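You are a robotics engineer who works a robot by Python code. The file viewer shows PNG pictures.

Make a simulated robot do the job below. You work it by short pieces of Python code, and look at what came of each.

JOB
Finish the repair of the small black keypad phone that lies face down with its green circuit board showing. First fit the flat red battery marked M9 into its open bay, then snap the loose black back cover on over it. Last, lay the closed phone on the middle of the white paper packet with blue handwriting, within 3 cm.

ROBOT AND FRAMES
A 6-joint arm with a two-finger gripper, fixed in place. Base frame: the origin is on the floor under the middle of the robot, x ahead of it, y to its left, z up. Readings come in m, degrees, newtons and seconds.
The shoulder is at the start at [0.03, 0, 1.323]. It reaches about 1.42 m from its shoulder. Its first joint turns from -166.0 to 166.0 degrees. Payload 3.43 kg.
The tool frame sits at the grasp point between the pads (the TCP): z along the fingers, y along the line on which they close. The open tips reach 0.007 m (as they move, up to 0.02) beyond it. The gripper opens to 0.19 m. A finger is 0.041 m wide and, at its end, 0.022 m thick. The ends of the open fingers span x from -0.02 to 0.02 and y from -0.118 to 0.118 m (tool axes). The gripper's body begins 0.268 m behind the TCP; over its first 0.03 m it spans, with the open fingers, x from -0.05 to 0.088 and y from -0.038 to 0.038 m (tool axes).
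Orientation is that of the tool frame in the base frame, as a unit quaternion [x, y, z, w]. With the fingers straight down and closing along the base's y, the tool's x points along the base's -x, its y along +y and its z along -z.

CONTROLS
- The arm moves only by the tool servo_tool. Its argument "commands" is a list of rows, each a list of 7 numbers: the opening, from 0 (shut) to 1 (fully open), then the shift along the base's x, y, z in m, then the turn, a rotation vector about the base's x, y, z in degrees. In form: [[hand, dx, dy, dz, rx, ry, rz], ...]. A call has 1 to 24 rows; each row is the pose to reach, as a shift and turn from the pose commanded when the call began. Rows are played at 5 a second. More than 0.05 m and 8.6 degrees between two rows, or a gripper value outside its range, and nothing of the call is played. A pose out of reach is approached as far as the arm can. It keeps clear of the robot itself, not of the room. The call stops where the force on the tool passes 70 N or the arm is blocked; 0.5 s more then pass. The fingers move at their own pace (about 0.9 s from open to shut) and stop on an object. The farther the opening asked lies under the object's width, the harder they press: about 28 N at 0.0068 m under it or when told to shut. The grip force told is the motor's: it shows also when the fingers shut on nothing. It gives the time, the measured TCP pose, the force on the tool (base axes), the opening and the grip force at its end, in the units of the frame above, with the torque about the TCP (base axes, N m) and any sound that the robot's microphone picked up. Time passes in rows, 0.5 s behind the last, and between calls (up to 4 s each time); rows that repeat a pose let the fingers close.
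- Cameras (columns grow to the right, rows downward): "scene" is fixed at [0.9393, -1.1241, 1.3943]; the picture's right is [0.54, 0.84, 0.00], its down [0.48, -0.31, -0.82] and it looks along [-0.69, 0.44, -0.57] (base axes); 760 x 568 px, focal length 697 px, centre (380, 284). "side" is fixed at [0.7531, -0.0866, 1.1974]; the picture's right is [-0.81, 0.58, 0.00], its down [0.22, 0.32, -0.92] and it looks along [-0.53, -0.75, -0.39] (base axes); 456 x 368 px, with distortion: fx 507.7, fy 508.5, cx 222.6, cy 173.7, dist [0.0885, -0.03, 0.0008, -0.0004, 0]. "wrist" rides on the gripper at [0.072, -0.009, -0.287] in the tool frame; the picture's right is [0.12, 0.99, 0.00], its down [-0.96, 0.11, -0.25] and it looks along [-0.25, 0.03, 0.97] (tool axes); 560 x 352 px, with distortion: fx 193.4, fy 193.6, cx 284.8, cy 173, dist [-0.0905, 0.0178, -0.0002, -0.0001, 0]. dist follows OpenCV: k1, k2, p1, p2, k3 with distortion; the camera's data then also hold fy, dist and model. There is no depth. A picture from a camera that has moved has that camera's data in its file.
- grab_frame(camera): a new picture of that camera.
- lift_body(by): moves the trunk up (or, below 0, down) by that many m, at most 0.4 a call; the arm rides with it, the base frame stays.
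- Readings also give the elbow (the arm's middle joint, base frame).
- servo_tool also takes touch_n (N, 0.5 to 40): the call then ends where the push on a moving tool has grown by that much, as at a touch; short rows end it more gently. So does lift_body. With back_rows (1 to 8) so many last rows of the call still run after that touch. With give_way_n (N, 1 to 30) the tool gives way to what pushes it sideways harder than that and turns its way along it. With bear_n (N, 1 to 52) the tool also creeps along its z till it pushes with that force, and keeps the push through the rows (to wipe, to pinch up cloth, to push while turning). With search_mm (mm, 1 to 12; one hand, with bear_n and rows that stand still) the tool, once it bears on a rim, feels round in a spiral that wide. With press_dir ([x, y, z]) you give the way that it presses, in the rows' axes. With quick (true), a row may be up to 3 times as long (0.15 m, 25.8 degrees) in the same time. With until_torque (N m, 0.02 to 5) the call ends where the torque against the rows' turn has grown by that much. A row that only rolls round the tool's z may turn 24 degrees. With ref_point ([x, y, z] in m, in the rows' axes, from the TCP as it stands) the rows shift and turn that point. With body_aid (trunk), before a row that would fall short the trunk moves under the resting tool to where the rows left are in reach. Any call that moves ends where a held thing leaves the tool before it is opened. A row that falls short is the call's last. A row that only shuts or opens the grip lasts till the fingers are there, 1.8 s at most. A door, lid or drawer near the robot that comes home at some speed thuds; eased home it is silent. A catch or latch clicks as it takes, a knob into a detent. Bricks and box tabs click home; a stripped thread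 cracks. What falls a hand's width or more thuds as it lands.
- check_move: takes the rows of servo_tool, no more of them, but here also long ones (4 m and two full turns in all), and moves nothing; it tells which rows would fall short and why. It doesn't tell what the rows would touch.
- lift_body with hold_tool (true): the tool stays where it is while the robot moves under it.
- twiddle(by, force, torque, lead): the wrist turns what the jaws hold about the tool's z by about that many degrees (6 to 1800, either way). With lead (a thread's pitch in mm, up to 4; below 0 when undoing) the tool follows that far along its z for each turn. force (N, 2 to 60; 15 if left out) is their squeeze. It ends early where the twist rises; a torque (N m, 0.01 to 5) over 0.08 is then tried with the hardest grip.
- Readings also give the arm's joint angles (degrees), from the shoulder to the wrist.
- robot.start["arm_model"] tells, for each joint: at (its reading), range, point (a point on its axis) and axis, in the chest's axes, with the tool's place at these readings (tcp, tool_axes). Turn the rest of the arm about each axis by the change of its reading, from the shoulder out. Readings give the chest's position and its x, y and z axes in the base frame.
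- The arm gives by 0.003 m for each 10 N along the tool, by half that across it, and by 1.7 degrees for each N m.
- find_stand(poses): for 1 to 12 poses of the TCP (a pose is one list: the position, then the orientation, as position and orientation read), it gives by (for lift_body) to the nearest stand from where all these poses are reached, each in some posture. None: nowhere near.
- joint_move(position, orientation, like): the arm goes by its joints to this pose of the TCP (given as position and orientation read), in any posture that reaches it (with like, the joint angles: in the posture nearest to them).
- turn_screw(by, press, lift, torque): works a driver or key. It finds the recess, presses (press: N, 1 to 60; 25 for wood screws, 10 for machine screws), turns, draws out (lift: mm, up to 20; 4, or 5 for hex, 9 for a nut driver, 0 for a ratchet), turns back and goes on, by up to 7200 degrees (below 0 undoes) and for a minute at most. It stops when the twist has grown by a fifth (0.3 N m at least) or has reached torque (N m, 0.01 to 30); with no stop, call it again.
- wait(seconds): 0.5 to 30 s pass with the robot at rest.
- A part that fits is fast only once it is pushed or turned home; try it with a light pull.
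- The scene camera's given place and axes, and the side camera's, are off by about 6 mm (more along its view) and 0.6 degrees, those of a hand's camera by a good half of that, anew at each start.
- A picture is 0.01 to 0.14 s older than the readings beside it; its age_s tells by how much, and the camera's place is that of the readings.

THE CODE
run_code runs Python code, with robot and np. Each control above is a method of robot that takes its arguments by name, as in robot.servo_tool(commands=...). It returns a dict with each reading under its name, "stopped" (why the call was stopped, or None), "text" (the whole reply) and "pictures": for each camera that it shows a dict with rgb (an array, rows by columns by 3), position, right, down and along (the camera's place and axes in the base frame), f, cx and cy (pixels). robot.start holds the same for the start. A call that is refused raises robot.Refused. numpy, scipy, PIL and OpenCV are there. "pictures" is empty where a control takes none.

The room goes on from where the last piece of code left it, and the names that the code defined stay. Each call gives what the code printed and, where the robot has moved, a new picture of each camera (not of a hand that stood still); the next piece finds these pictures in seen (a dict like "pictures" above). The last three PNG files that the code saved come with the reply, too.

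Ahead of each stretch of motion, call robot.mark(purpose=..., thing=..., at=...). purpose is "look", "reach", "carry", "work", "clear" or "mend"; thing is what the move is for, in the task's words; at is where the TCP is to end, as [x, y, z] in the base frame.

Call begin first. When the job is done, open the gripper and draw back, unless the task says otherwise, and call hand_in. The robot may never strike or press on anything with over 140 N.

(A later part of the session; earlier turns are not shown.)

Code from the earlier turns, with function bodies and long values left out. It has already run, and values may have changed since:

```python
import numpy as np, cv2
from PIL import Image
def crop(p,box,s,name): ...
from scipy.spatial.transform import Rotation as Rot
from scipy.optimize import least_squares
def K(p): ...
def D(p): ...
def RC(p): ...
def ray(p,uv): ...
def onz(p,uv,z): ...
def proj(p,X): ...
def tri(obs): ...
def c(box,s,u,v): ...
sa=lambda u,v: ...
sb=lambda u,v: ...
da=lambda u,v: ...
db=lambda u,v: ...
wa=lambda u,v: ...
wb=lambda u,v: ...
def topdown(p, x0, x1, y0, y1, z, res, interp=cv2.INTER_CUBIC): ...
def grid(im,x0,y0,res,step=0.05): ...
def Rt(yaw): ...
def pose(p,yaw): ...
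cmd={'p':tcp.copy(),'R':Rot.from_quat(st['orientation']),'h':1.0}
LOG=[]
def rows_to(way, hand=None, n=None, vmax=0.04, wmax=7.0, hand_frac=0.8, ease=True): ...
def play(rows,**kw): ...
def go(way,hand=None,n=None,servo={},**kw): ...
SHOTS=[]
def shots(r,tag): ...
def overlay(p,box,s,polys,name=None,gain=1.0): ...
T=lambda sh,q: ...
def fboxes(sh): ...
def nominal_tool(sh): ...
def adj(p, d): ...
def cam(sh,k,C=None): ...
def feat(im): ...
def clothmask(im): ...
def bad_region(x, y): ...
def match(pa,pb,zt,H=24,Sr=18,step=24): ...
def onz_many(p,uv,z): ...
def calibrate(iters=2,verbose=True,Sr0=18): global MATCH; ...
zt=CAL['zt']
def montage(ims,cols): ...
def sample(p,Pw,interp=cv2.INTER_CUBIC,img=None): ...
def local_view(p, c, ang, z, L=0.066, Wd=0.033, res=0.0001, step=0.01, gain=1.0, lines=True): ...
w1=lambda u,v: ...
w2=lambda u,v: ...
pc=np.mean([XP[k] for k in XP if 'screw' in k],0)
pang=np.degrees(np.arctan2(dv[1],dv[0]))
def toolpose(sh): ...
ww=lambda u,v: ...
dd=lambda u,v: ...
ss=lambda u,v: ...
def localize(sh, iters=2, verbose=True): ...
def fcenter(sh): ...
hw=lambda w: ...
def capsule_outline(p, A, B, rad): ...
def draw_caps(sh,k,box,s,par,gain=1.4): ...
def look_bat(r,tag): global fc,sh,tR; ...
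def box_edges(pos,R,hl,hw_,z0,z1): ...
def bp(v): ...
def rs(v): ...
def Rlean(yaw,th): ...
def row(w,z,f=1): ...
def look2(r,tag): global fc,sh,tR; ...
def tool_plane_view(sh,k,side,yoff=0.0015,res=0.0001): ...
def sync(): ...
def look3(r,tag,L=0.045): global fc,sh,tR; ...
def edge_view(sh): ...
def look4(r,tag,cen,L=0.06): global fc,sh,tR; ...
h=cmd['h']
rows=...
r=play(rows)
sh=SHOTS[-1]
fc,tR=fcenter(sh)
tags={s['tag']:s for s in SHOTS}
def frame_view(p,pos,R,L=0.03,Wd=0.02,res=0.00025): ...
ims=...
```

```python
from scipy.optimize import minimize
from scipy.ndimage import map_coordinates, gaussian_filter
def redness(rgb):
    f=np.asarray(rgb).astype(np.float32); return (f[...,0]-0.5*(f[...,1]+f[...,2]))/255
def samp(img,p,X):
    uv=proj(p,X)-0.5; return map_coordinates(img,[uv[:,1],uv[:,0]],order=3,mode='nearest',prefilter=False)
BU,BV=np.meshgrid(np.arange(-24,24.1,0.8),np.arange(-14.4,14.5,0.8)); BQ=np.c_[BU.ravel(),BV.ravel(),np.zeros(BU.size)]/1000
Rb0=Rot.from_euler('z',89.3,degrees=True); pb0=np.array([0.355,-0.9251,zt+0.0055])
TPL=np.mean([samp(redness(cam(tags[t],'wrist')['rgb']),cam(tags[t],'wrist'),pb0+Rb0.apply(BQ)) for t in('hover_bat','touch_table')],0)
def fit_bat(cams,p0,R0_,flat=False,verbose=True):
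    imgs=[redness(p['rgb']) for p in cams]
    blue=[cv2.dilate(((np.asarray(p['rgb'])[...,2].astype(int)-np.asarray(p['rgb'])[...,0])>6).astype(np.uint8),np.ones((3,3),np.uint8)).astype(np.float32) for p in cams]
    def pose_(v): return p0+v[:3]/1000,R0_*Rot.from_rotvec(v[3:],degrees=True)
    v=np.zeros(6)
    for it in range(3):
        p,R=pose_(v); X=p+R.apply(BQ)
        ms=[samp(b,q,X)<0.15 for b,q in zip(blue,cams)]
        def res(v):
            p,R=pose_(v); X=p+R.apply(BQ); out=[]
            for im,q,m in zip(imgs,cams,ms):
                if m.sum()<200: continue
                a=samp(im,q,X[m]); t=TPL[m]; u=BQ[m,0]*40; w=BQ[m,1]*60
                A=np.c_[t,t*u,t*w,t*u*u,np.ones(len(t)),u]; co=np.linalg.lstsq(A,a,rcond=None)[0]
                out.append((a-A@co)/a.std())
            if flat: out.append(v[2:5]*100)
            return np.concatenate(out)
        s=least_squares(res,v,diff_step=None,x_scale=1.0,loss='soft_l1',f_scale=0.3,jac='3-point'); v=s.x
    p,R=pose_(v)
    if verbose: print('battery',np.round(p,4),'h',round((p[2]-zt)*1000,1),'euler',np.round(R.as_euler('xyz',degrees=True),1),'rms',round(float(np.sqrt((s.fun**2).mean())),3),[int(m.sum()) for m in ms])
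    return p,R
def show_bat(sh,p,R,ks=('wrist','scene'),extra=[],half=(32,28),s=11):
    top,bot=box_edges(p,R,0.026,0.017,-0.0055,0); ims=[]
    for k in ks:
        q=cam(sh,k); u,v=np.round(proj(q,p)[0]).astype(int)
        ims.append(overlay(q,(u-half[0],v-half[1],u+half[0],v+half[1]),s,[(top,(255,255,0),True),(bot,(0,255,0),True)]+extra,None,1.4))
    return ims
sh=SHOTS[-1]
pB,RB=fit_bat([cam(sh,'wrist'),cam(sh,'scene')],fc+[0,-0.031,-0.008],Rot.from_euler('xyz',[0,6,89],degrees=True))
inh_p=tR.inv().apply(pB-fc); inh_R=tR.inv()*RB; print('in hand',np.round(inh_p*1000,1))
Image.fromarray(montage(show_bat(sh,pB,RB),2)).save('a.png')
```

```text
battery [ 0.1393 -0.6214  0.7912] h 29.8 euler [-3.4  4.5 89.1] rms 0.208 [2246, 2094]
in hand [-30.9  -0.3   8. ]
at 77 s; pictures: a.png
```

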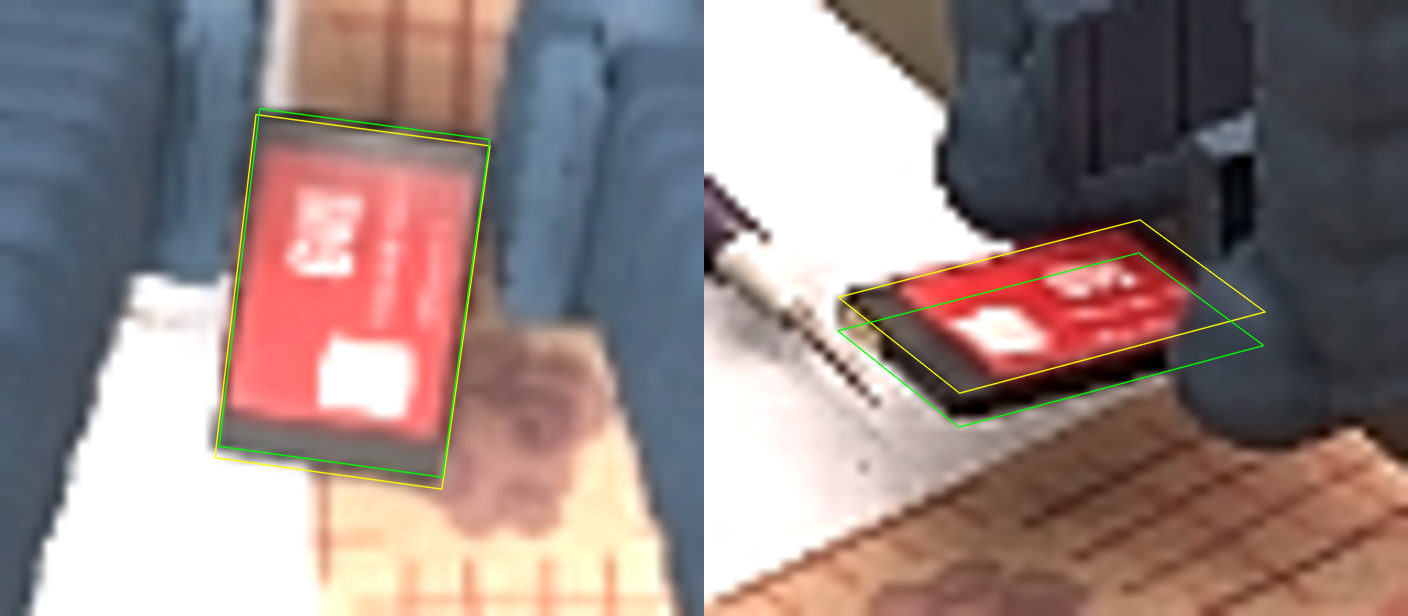

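```python
PA=np.array([np.cos(np.radians(pang)),np.sin(np.radians(pang)),0]); PBv=np.array([-PA[1],PA[0],0]); P0w=np.array([pc[0],pc[1],zt])
def ph(u,v,h): return P0w+(u*PA+v*PBv+np.array([0,0,h]))/1000
def to_ph(X):
    X=np.atleast_2d(X)-P0w; return np.round(np.c_[X@PA,X@PBv,X[:,2]]*1000,1)
def bat_target(hfar,u=17.0,v=0.1,lean=-16.5):
    R=Rlean(pang,lean)
    ax=(R*inh_R).apply([-1,0,0]); err=np.degrees(np.arctan2(ax[1],ax[0]))-pang
    R=Rlean(pang-err,lean)
    far=inh_p+inh_R.apply([-0.026,0,-0.0055])
    return ph(u,v,hfar)-R.apply(far),R
pT,RT=bat_target(18.0); print(pT,to_ph(pT),(RT*inh_R).as_euler('xyz',degrees=True))
sync()
rows=rows_to([([0.30,-0.615,0.805],Rlean(-74,-6)),([0.41,-0.638,0.808],Rlean(-58,-14)),(pT,RT)],vmax=0.032)
print(robot.check_move(commands=rows)['text'])
r=play(rows)
def bay_lines():
    return [(np.array([ph(-36.5,-18.3,12.3),ph(19,-18.3,12.3),ph(19,18.6,12.3),ph(-36.5,18.6,12.3)]),(0,255,255),True)]
def look5(r,tag,ks=('wrist','scene')):
    global sh,fc,tR,pB,RB,inh_p,inh_R
    shots(r,tag); sh=SHOTS[-1]; localize(sh); fc,tR=fcenter(sh); print('fc',fc,to_ph(fc))
    pB,RB=fit_bat([cam(sh,k) for k in ks],fc+tR.apply(inh_p),tR*inh_R)
    inh_p=tR.inv().apply(pB-fc); inh_R=tR.inv()*RB; print('in hand',np.round(inh_p*1000,1))
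    top,bot=box_edges(pB,RB,0.026,0.017,-0.0055,0); print('bottom corners',to_ph(bot).tolist())
    Image.fromarray(montage(show_bat(sh,pB,RB,('wrist','scene','side'),bay_lines()),2)).save('a.png')
look5(r,'bay_hover')
```

```text
[ 0.45271547 -0.65047865  0.80643244] [[-34.7  -0.1  45.1]] [ -3.12198303 -11.71731947 126.12699982]
every row is in reach
time: 81.0
position: [0.4525, -0.6537, 0.8067]
orientation: [0.445, 0.884, 0.062, -0.126]
force: [0.3, 0.6, 0.3]
ft_torque: [-0.06, 0.0, 0.0]
grip_width: 0.0342
grip_force: 16.9
joint angles: [56.6, 70.2, 0.0, 63.8, -1.1, 62.1, -2.6]
elbow: [0.3309, -0.4612, 1.4723]
joints allow a turn about the tool's z of: [170.0, -170.0]
trunk travel left (down, up): [-0.3, 0.14]
chest position: [0.0004, -0.001, 1.3224]
chest axes: [[1.0, 0.0, -0.0006], [0.0, 1.0, 0.0003], [0.0006, -0.0003, 1.0]]
cmd [ 0.4527 -0.6505  0.8064] n rows 16
bay_hover 269 rms 0.072 [ 1.   1.4  1.6 -0.4  3.2 -0.2]
fc [ 0.45139341 -0.65319305  0.80742498] [[-33.3  -2.8  46.1]]
battery [ 0.4676 -0.6755  0.7911] h 29.7 euler [ -1.  -10.1 125.8] rms 0.193 [2243, 2257]
in hand [-31.1  -0.3   8. ]
bottom corners [[-32.4, -19.6, 28.6], [-32.1, 14.4, 29.1], [19.1, 14.0, 20.0], [18.8, -20.0, 19.4]]
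at 81 s; pictures: scene, wrist, side, a.png
```

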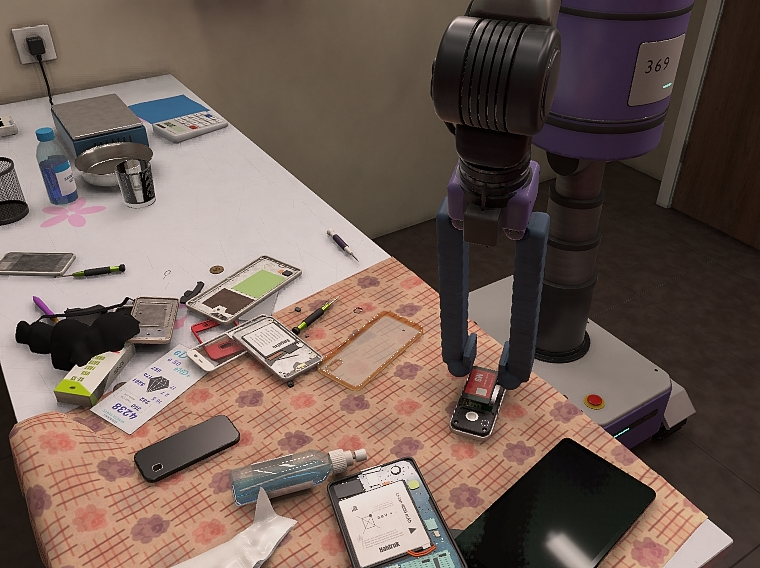

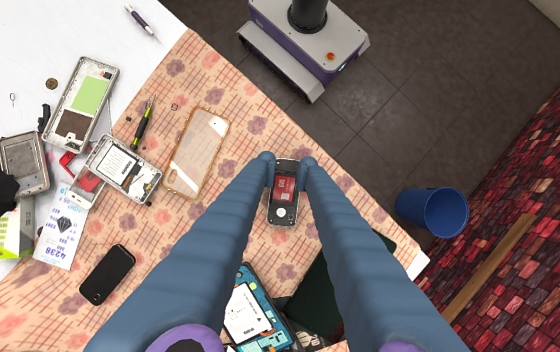

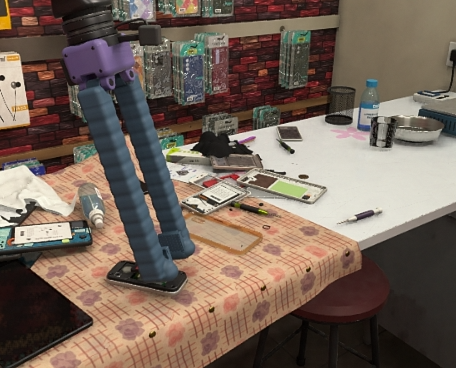

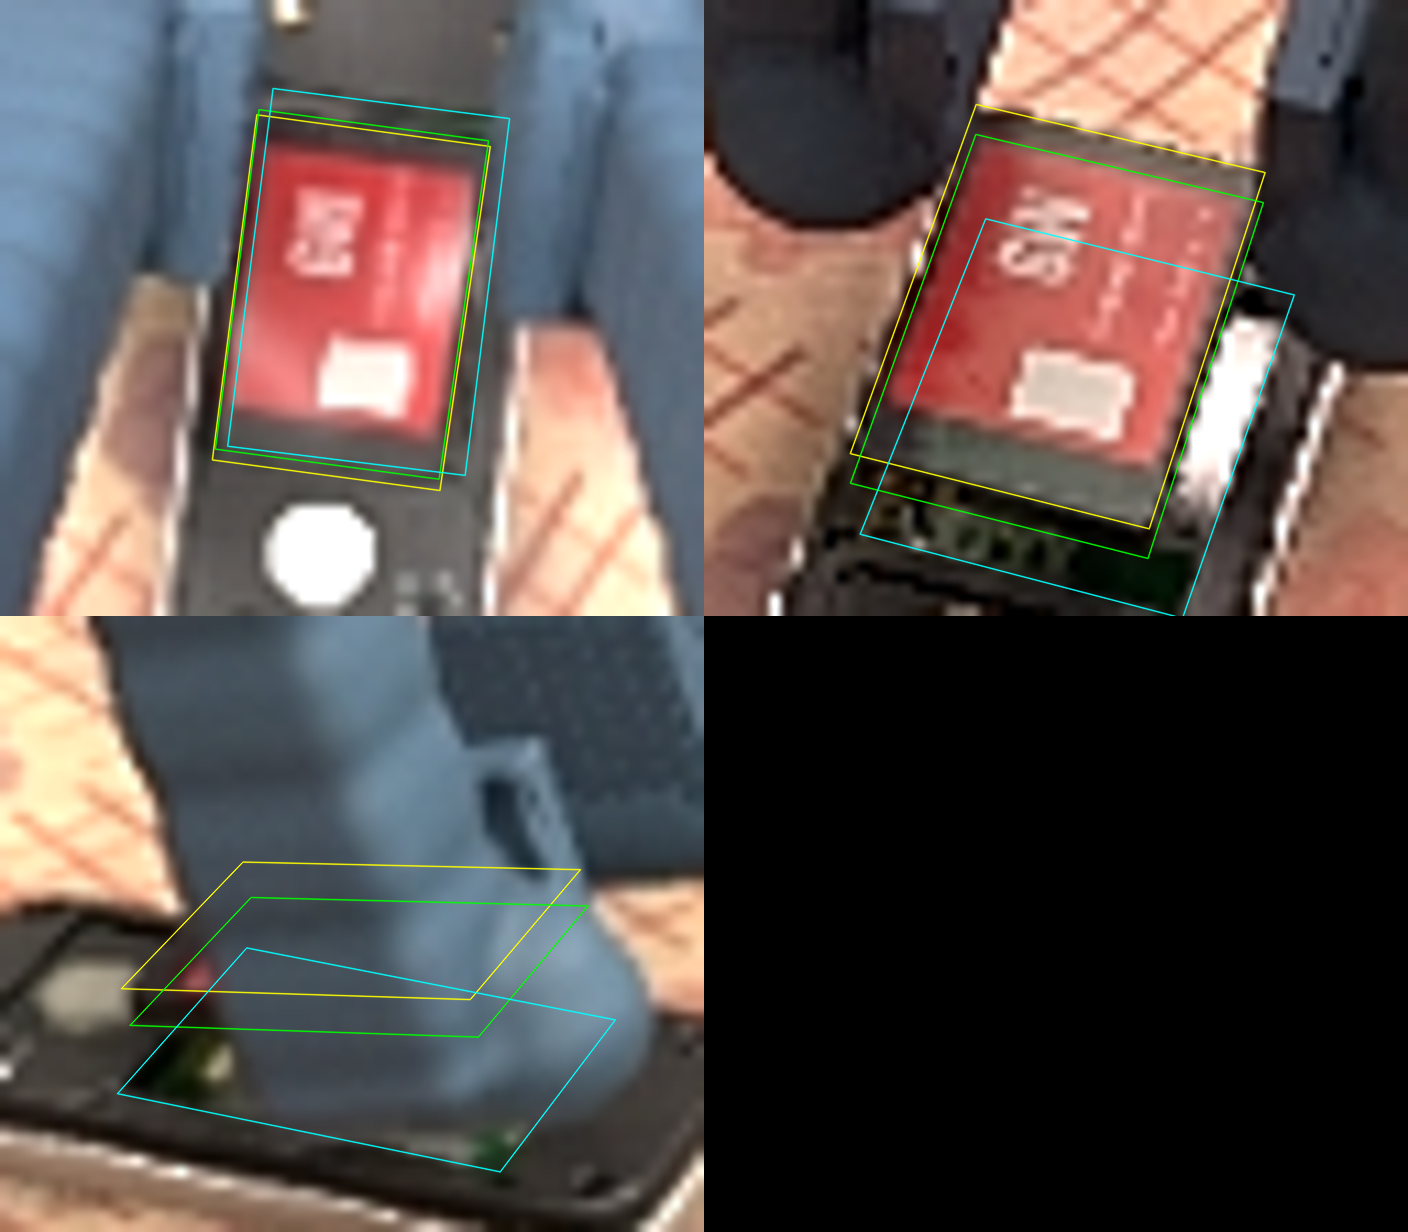

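```python
def far_edge(): return pB+RB.apply([-0.026,0,-0.0055])
def bat_yaw():
    ax=RB.apply([-1,0,0]); return np.degrees(np.arctan2(ax[1],ax[0]))
d=ph(16.9,0.1,14.0)-far_edge(); dyaw=pang-bat_yaw(); print(d,dyaw)
d=d-(Rot.from_euler('z',dyaw,degrees=True).apply(far_edge()-fc)-(far_edge()-fc))
h=cmd['h']
r=play([[h,*map(float,d*[f,f,g]),0,0,float(dyaw*f)] for f,g in((0.45,0.2),(0.85,0.5),(1,0.8),(1,1))])
look5(r,'bay_near')
```

```text
[ 0.00127316  0.00344202 -0.00572558] 0.3573692729317699
time: 82.1
position: [0.4538, -0.6491, 0.8012]
orientation: [0.444, 0.884, 0.063, -0.13]
force: [-0.7, 0.7, -0.5]
ft_torque: [-0.02, -0.04, -0.01]
grip_width: 0.0342
grip_force: 16.8
joint angles: [56.3, 70.8, 0.0, 63.3, -1.3, 62.4, -2.2]
elbow: [0.3372, -0.4584, 1.4673]
joints allow a turn about the tool's z of: [170.0, -170.0]
trunk travel left (down, up): [-0.3, 0.14]
chest position: [0.0006, -0.0008, 1.3224]
chest axes: [[1.0, 0.0, -0.0007], [0.0, 1.0, 0.0001], [0.0007, -0.0001, 1.0]]
cmd [ 0.4537 -0.6472  0.8007] n rows 4
bay_near 275 rms 0.09 [1.2 0.9 1.4 0.6 1.9 0.7]
fc [ 0.45221556 -0.64998032  0.80097705] [[-35.4  -0.2  39.6]]
battery [ 0.4682 -0.6723  0.784 ] h 22.6 euler [ -0.5 -10.2 125.7] rms 0.203 [2244, 2257]
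in hand [-31.2  -0.4   8.4]
bottom corners [[-34.7, -17.2, 21.7], [-34.4, 16.8, 22.0], [16.8, 16.4, 12.7], [16.5, -17.6, 12.5]]
at 82 s; pictures: scene, wrist, side, a.png
```

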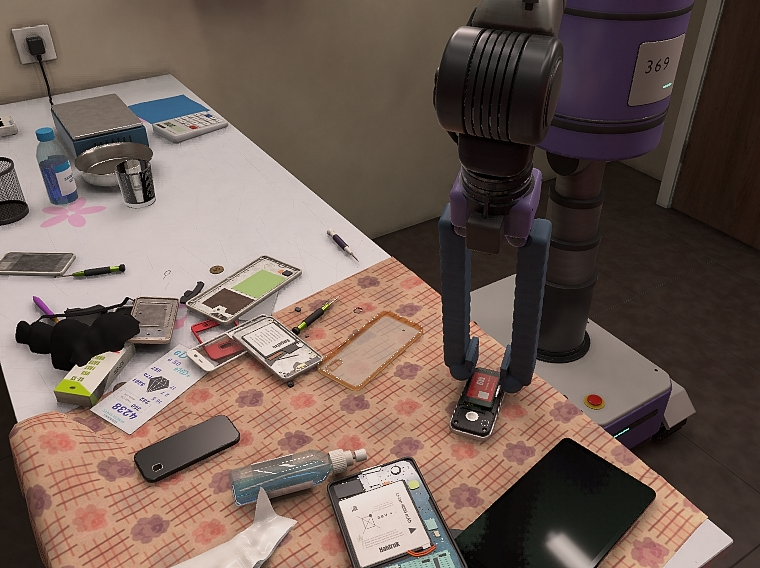

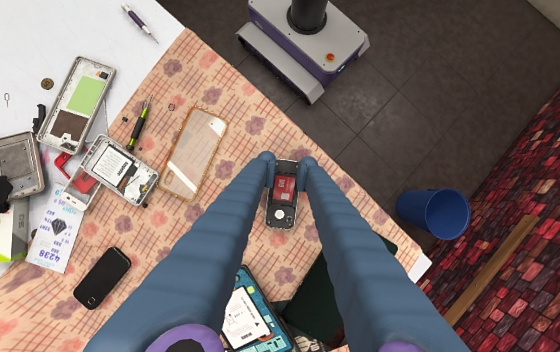

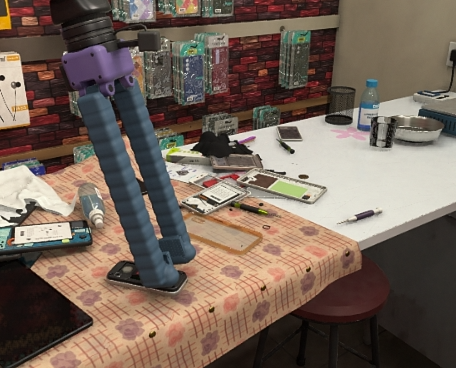

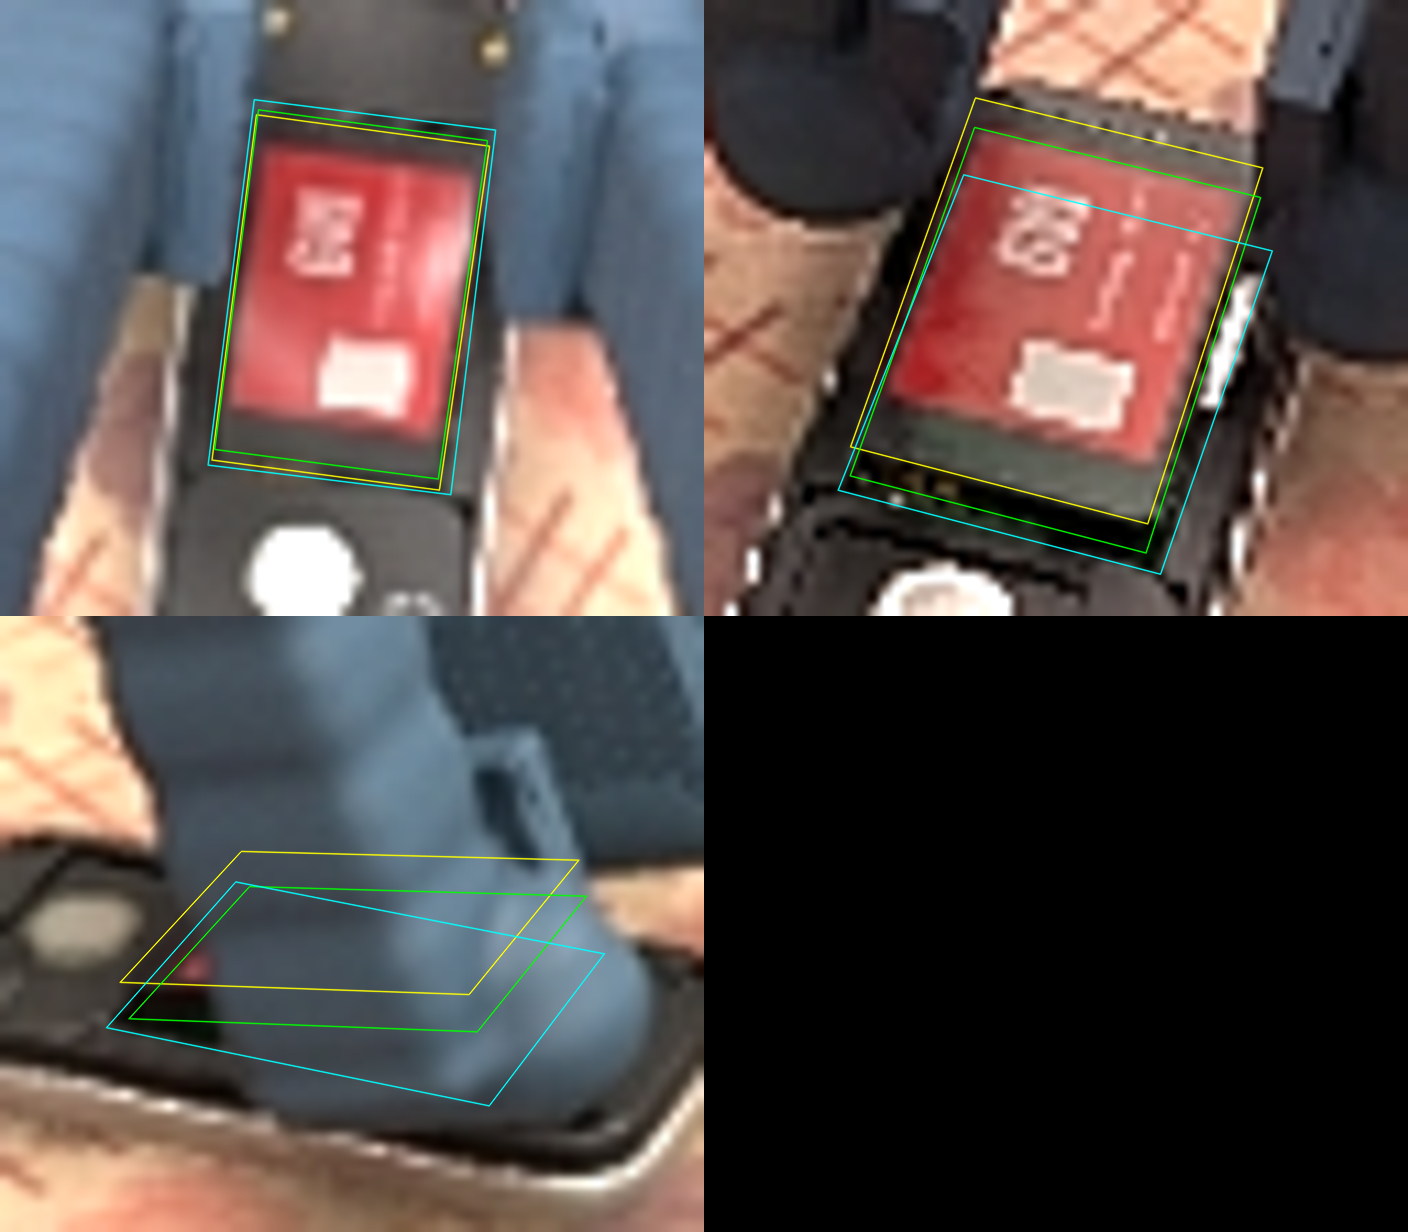

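```python
print(cmd['p'],cmd['R'].as_euler('xyz',degrees=True),cmd['h']*0.19,[s['tag'] for s in SHOTS])
print(LOG[-1]['text'])
print(fc,tR.as_euler('xyz',degrees=True), to_ph(far_edge()), bat_yaw(), pang)
Image.fromarray(montage(show_bat(sh,pB,RB,('wrist','scene','side'),bay_lines()),2)).save('a.png')
Image.fromarray(np.asarray(sh['pics']['scene']['rgb']).astype(np.uint8)).save('b.png')
im=Image.fromarray(np.asarray(sh['pics']['wrist']['rgb']).astype(np.uint8)); im.resize((1120,704),Image.BICUBIC).save('c.png')
```

```text
[ 0.45372552 -0.64722871  0.80070685] [180.         -16.5        126.88930832] 0.028499999999999998 ['start', 'mid', 'hover_bat', 'touch_table', 'grip_bat', 'grip_bat2', 'touch2', 'grip_bat3', 'grip_bat4', 'grip_bat5', 'grip_bat6', 'grip_bat7', 'lean_hover', 'lean_touch', 'lean_grip1', 'lean_grip2', 'lean_grip3', 'lift_bat', 'lift_bat2', 'drag1', 'drag2', 'drag3', 'drag4', 'prepush', 'push1', 'drag5', 'drag6', 'drag7', 'edge_hover', 'edge_down', 'edge_down2', 'edge_grip', 'edge_grip_wait', 'lift3', 'bay_hover', 'bay_near']
time: 82.1
position: [0.4538, -0.6491, 0.8012]
orientation: [0.444, 0.884, 0.063, -0.13]
force: [-0.7, 0.7, -0.5]
ft_torque: [-0.02, -0.04, -0.01]
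grip_width: 0.0342
grip_force: 16.8
joint angles: [56.3, 70.8, 0.0, 63.3, -1.3, 62.4, -2.2]
elbow: [0.3372, -0.4584, 1.4673]
joints allow a turn about the tool's z of: [170.0, -170.0]
trunk travel left (down, up): [-0.3, 0.14]
chest position: [0.0006, -0.0008, 1.3224]
chest axes: [[1.0, 0.0, -0.0007], [0.0, 1.0, 0.0001], [0.0007, -0.0001, 1.0]]
[ 0.45221556 -0.64998032  0.80097705] [-179.7852325   -16.60753119  126.53750095] [[16.7 -0.6 12.6]] -54.30473133295686 -53.8730001819232
at 82 s; pictures: a.png, b.png, c.png
```

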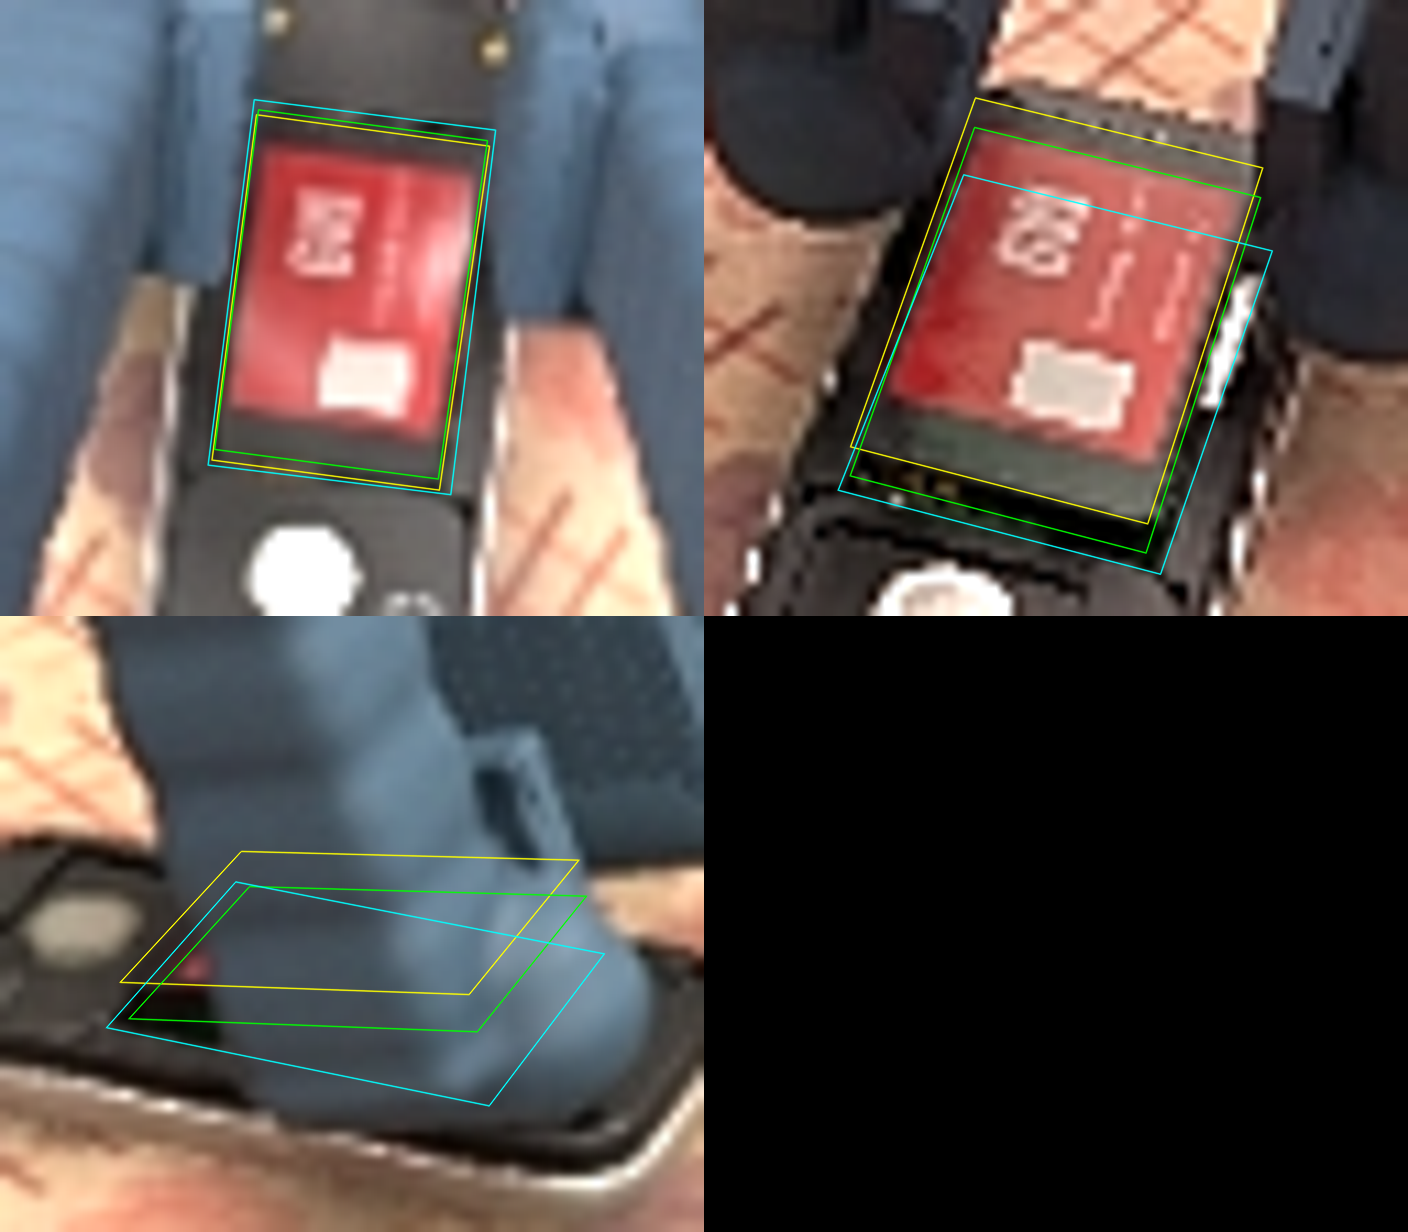

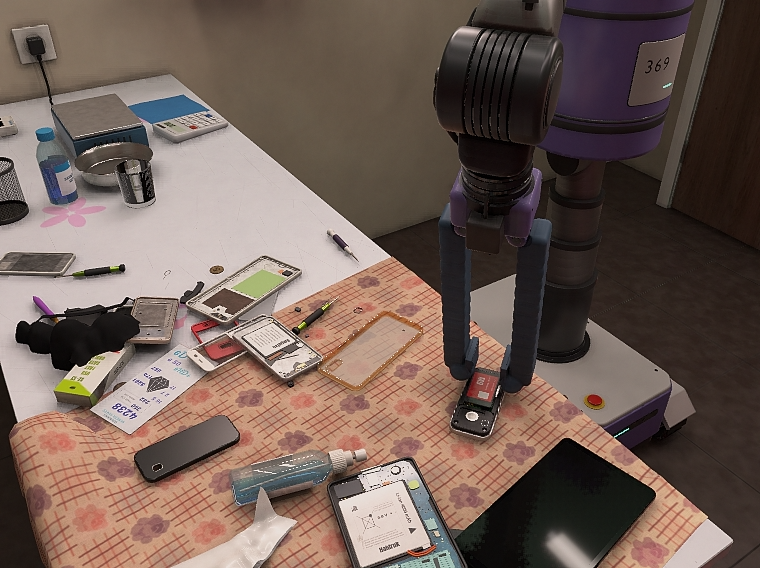

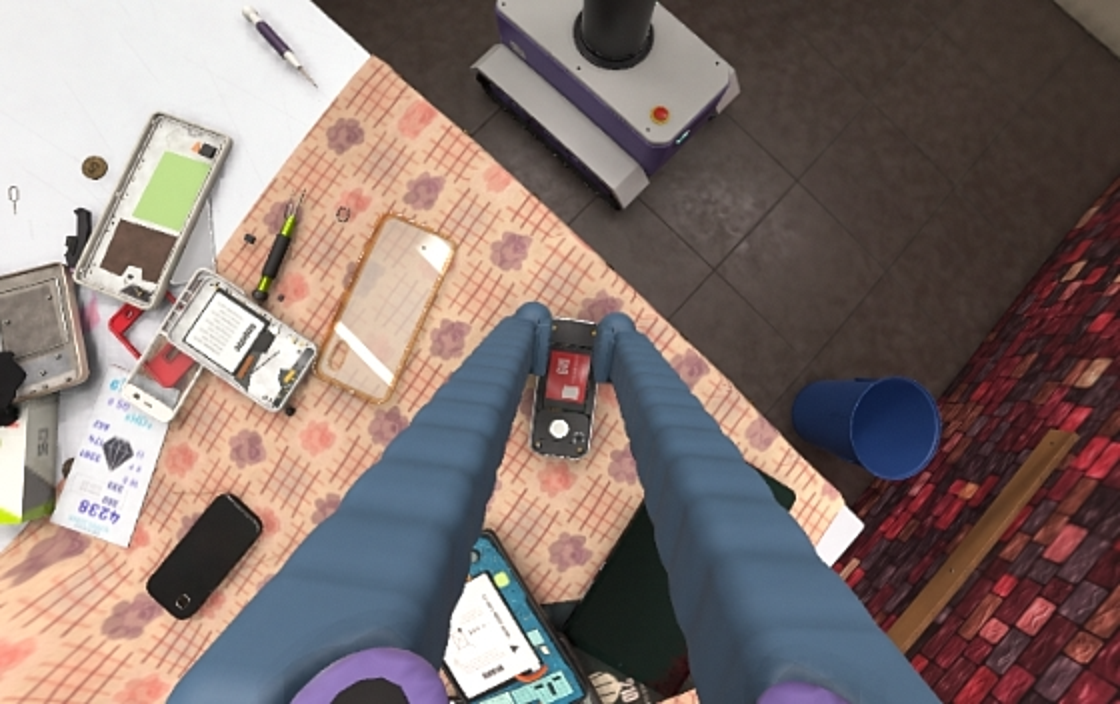

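```python
d=(0.3*PA+0.55*PBv+np.array([0,0,-4.3]))/1000
robot.mark(purpose="carry",thing="red battery M9",at=[float(x) for x in cmd['p']+d])
r=go([(cmd['p']+d,Rot.from_euler('z',0.3,degrees=True)*cmd['R'])],n=3,servo=dict(touch_n=4))
look5(r,'bay_in'); print(to_ph(far_edge()),bat_yaw()-pang)
```

```text
time: 83.1
position: [0.4543, -0.6485, 0.7965]
orientation: [0.44, 0.886, 0.062, -0.131]
force: [-0.8, 1.0, -0.7]
ft_torque: [0.03, 0.03, 0.03]
grip_width: 0.0342
grip_force: 17.0
joint angles: [56.1, 71.3, 0.0, 62.8, -1.4, 62.5, -2.4]
elbow: [0.3408, -0.4592, 1.4624]
joints allow a turn about the tool's z of: [170.0, -170.0]
trunk travel left (down, up): [-0.3, 0.14]
chest position: [0.0007, -0.0009, 1.3224]
chest axes: [[1.0, 0.0, -0.0008], [0.0, 1.0, 0.0002], [0.0008, -0.0002, 1.0]]
cmd [ 0.4543 -0.6471  0.7964] n rows 3
bay_in 281 rms 0.074 [ 0.4  1.7 -0.1  1.6  2.3  0.1]
fc [ 0.45393529 -0.64934834  0.79589126] [[-34.9   1.5  34.5]]
battery [ 0.4701 -0.6715  0.7793] h 17.9 euler [ -0.3 -10.3 125.9] rms 0.215 [2243, 2257]
in hand [-31.   -0.4   8. ]
bottom corners [[-34.1, -15.4, 17.1], [-34.0, 18.6, 17.3], [17.2, 18.5, 8.0], [17.0, -15.5, 7.8]]
[[17.1  1.5  7.9]] -0.20222196516868252
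at 83 s; pictures: scene, wrist, side, a.png
```

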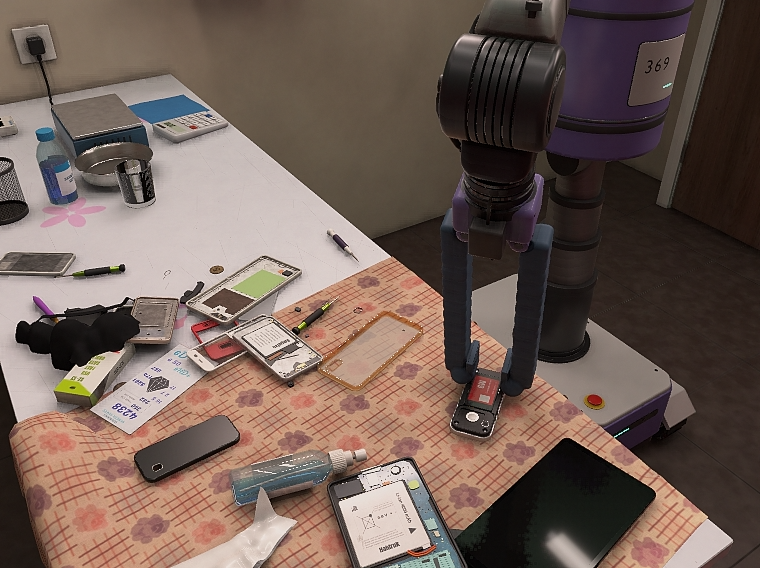

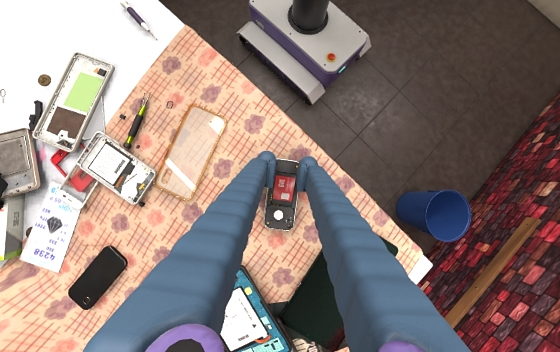

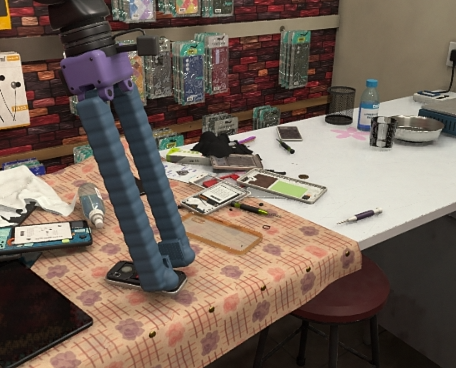

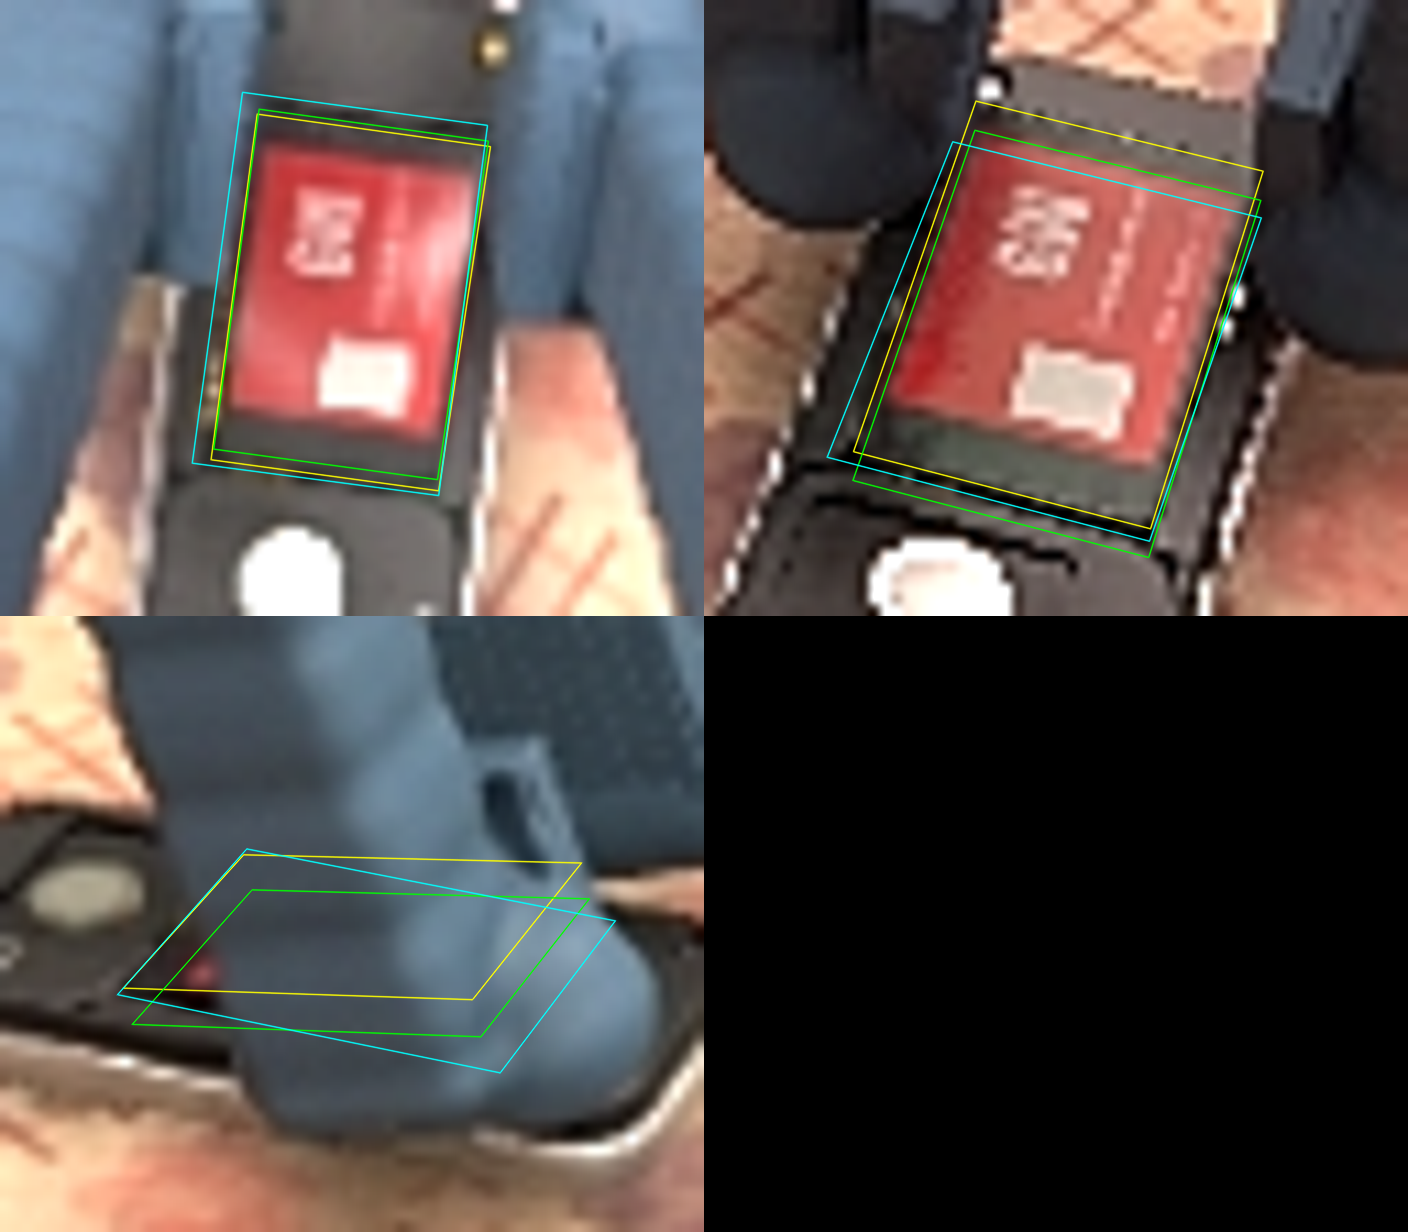

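```python
ims=[]
for s_ in (SHOTS[-2],SHOTS[-1]):
    for k in ('wrist','scene'):
        ims.append(local_view(cam(s_,k),pc,pang,zt+0.0123,L=0.066,Wd=0.033,res=0.0002,step=0.01,gain=1.5))
Image.fromarray(montage(ims,2)).save('a.png')
```

```text
at 83 s; pictures: a.png
```

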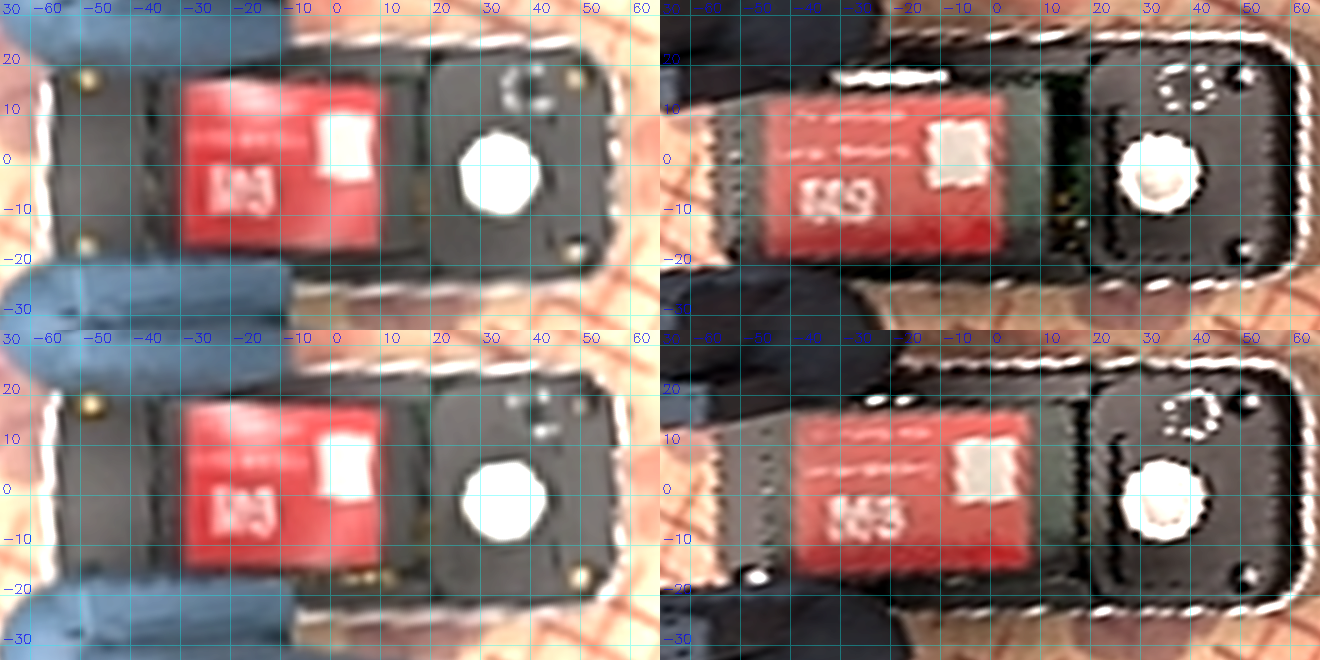

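```python
from scipy.ndimage import map_coordinates, gaussian_filter
pc0=np.array(pc).copy(); pang0=pang; P0w0=P0w.copy()
def gray(p,s=0.6): return gaussian_filter(np.asarray(p['rgb']).astype(np.float32).mean(2),s)
def phw(c,ang,U):
    a=np.array([np.cos(np.radians(ang)),np.sin(np.radians(ang)),0]); b=np.array([-a[1],a[0],0])
    U=np.atleast_2d(U); return np.array([c[0],c[1],zt])+(U[:,:1]*a+U[:,1:2]*b+U[:,2:3]*np.array([0,0,1]))/1000
def gs(im,q,X):
    uv=proj(q,X)-0.5; return map_coordinates(im,[uv[:,1],uv[:,0]],order=1,mode='nearest')
def gridU(u0,u1,v0,v1,h,st=0.5):
    uu,vv=np.meshgrid(np.arange(u0,u1,st),np.arange(v0,v1,st)); return np.c_[uu.ravel(),vv.ravel(),np.full(uu.size,h)]
def fit_phone(ref,cur,U,c0=None,a0=None,cref=None,aref=None,ks=('wrist','scene')):
    c0=pc if c0 is None else c0; a0=pang if a0 is None else a0
    cref=pc0 if cref is None else cref; aref=pang0 if aref is None else aref
    T=[gs(gray(cam(ref,k)),cam(ref,k),phw(cref,aref,U)) for k in ks]; Q=[cam(cur,k) for k in ks]; I=[gray(q) for q in Q]
    def res(v):
        X=phw(np.array(c0[:2])+v[:2]/1000,a0+v[2],U); out=[]
        for t,q,im in zip(T,Q,I):
            a=gs(im,q,X); A=np.c_[t,np.ones(len(t))]; out.append((a-A@np.linalg.lstsq(A,a,rcond=None)[0])/a.std())
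        return np.concatenate(out)
    s=least_squares(res,np.zeros(3),loss='soft_l1',f_scale=0.3,jac='3-point',diff_step=None); v=s.x
    return np.array(c0[:2])+v[:2]/1000,a0+v[2],float(np.sqrt((s.fun**2).mean()))
Ua=np.r_[gridU(22,58,-26,26,12.3),gridU(0,22,22,27,11),gridU(0,22,-27,-21,11)]
for ks in (('wrist',),('scene',),('wrist','scene')):
    c,a,e=fit_phone(SHOTS[-2],SHOTS[-1],Ua,ks=ks); print(ks,to_ph(np.r_[c,zt]),a-pang0,e)
Ub=np.r_[Ua,gridU(-60,-42,-14,16,12.3)]
c,a,e=fit_phone(SHOTS[-2],SHOTS[-1],Ub,ks=('wrist',)); print(to_ph(np.r_[c,zt]),a-pang0,e)
```

```text
('wrist',) [[0.9 0.6 0. ]] 0.26610014742196597 0.1978949509482005
('scene',) [[0.8 0.6 0. ]] 0.024968678097117447 0.30016772296702465
('wrist', 'scene') [[0.8 0.6 0. ]] 0.06834988283131338 0.25463694877269244
[[0.9 0.8 0. ]] -0.124412946705597 0.19032777933961134
at 83 s; pictures: none, as the robot has not moved
```

```python
def set_phone(c,a):
    global pc,pang,P0w,PA,PBv
    pc=np.array(c[:2]); pang=a; P0w=np.array([c[0],c[1],zt]); PA=np.array([np.cos(np.radians(a)),np.sin(np.radians(a)),0]); PBv=np.array([-PA[1],PA[0],0])
print(P0w,pc0,zt)
set_phone(P0w0[:2]+(0.85*PA[:2]+0.7*PBv[:2])/1000,pang0)
d=(-0.7*PBv+np.array([0,0,-0.4]))/1000
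r=go([(cmd['p']+d,cmd['R'])],n=2)
look5(r,'bay_in2')
c,a,e=fit_phone(SHOTS[-3],SHOTS[-1],Ua); print('phone',to_ph(np.r_[c,zt]),a-pang0,e)
print(to_ph(far_edge()),bat_yaw()-pang)
```

```text
[ 0.47328571 -0.67843951  0.76135862] [ 0.47328571 -0.67843951  0.77343187] 0.7613586194471351
time: 83.5
position: [0.4541, -0.651, 0.7958]
orientation: [0.441, 0.886, 0.062, -0.131]
force: [-1.2, 0.3, -0.7]
ft_torque: [-0.01, 0.02, -0.03]
grip_width: 0.0342
grip_force: 16.4
joint angles: [56.2, 71.3, 0.0, 62.9, -1.4, 62.4, -2.5]
elbow: [0.336, -0.4606, 1.4626]
joints allow a turn about the tool's z of: [170.0, -170.0]
trunk travel left (down, up): [-0.3, 0.14]
chest position: [0.0006, -0.0008, 1.3224]
chest axes: [[1.0, 0.0, -0.0007], [0.0, 1.0, 0.0002], [0.0007, -0.0002, 1.0]]
cmd [ 0.4538 -0.6476  0.796 ] n rows 2
bay_in2 280 rms 0.08 [0.4 0.4 0.3 0.3 1.4 1.2]
fc [ 0.45324401 -0.6498002   0.79613939] [[-35.8  -0.   34.8]]
battery [ 0.4696 -0.6718  0.7794] h 18.0 euler [ -0.5 -10.2 126. ] rms 0.213 [2244, 2257]
in hand [-31.1  -0.1   8.2]
bottom corners [[-35.0, -16.6, 17.0], [-34.9, 17.3, 17.3], [16.3, 17.2, 8.1], [16.2, -16.8, 7.9]]
phone [[ 0.1 -0.1  0. ]] 0.16116304633124656 0.24807306986272243
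[[16.2  0.2  8. ]] -0.11600971547216687
at 84 s; pictures: scene, wrist, side, a.png
```

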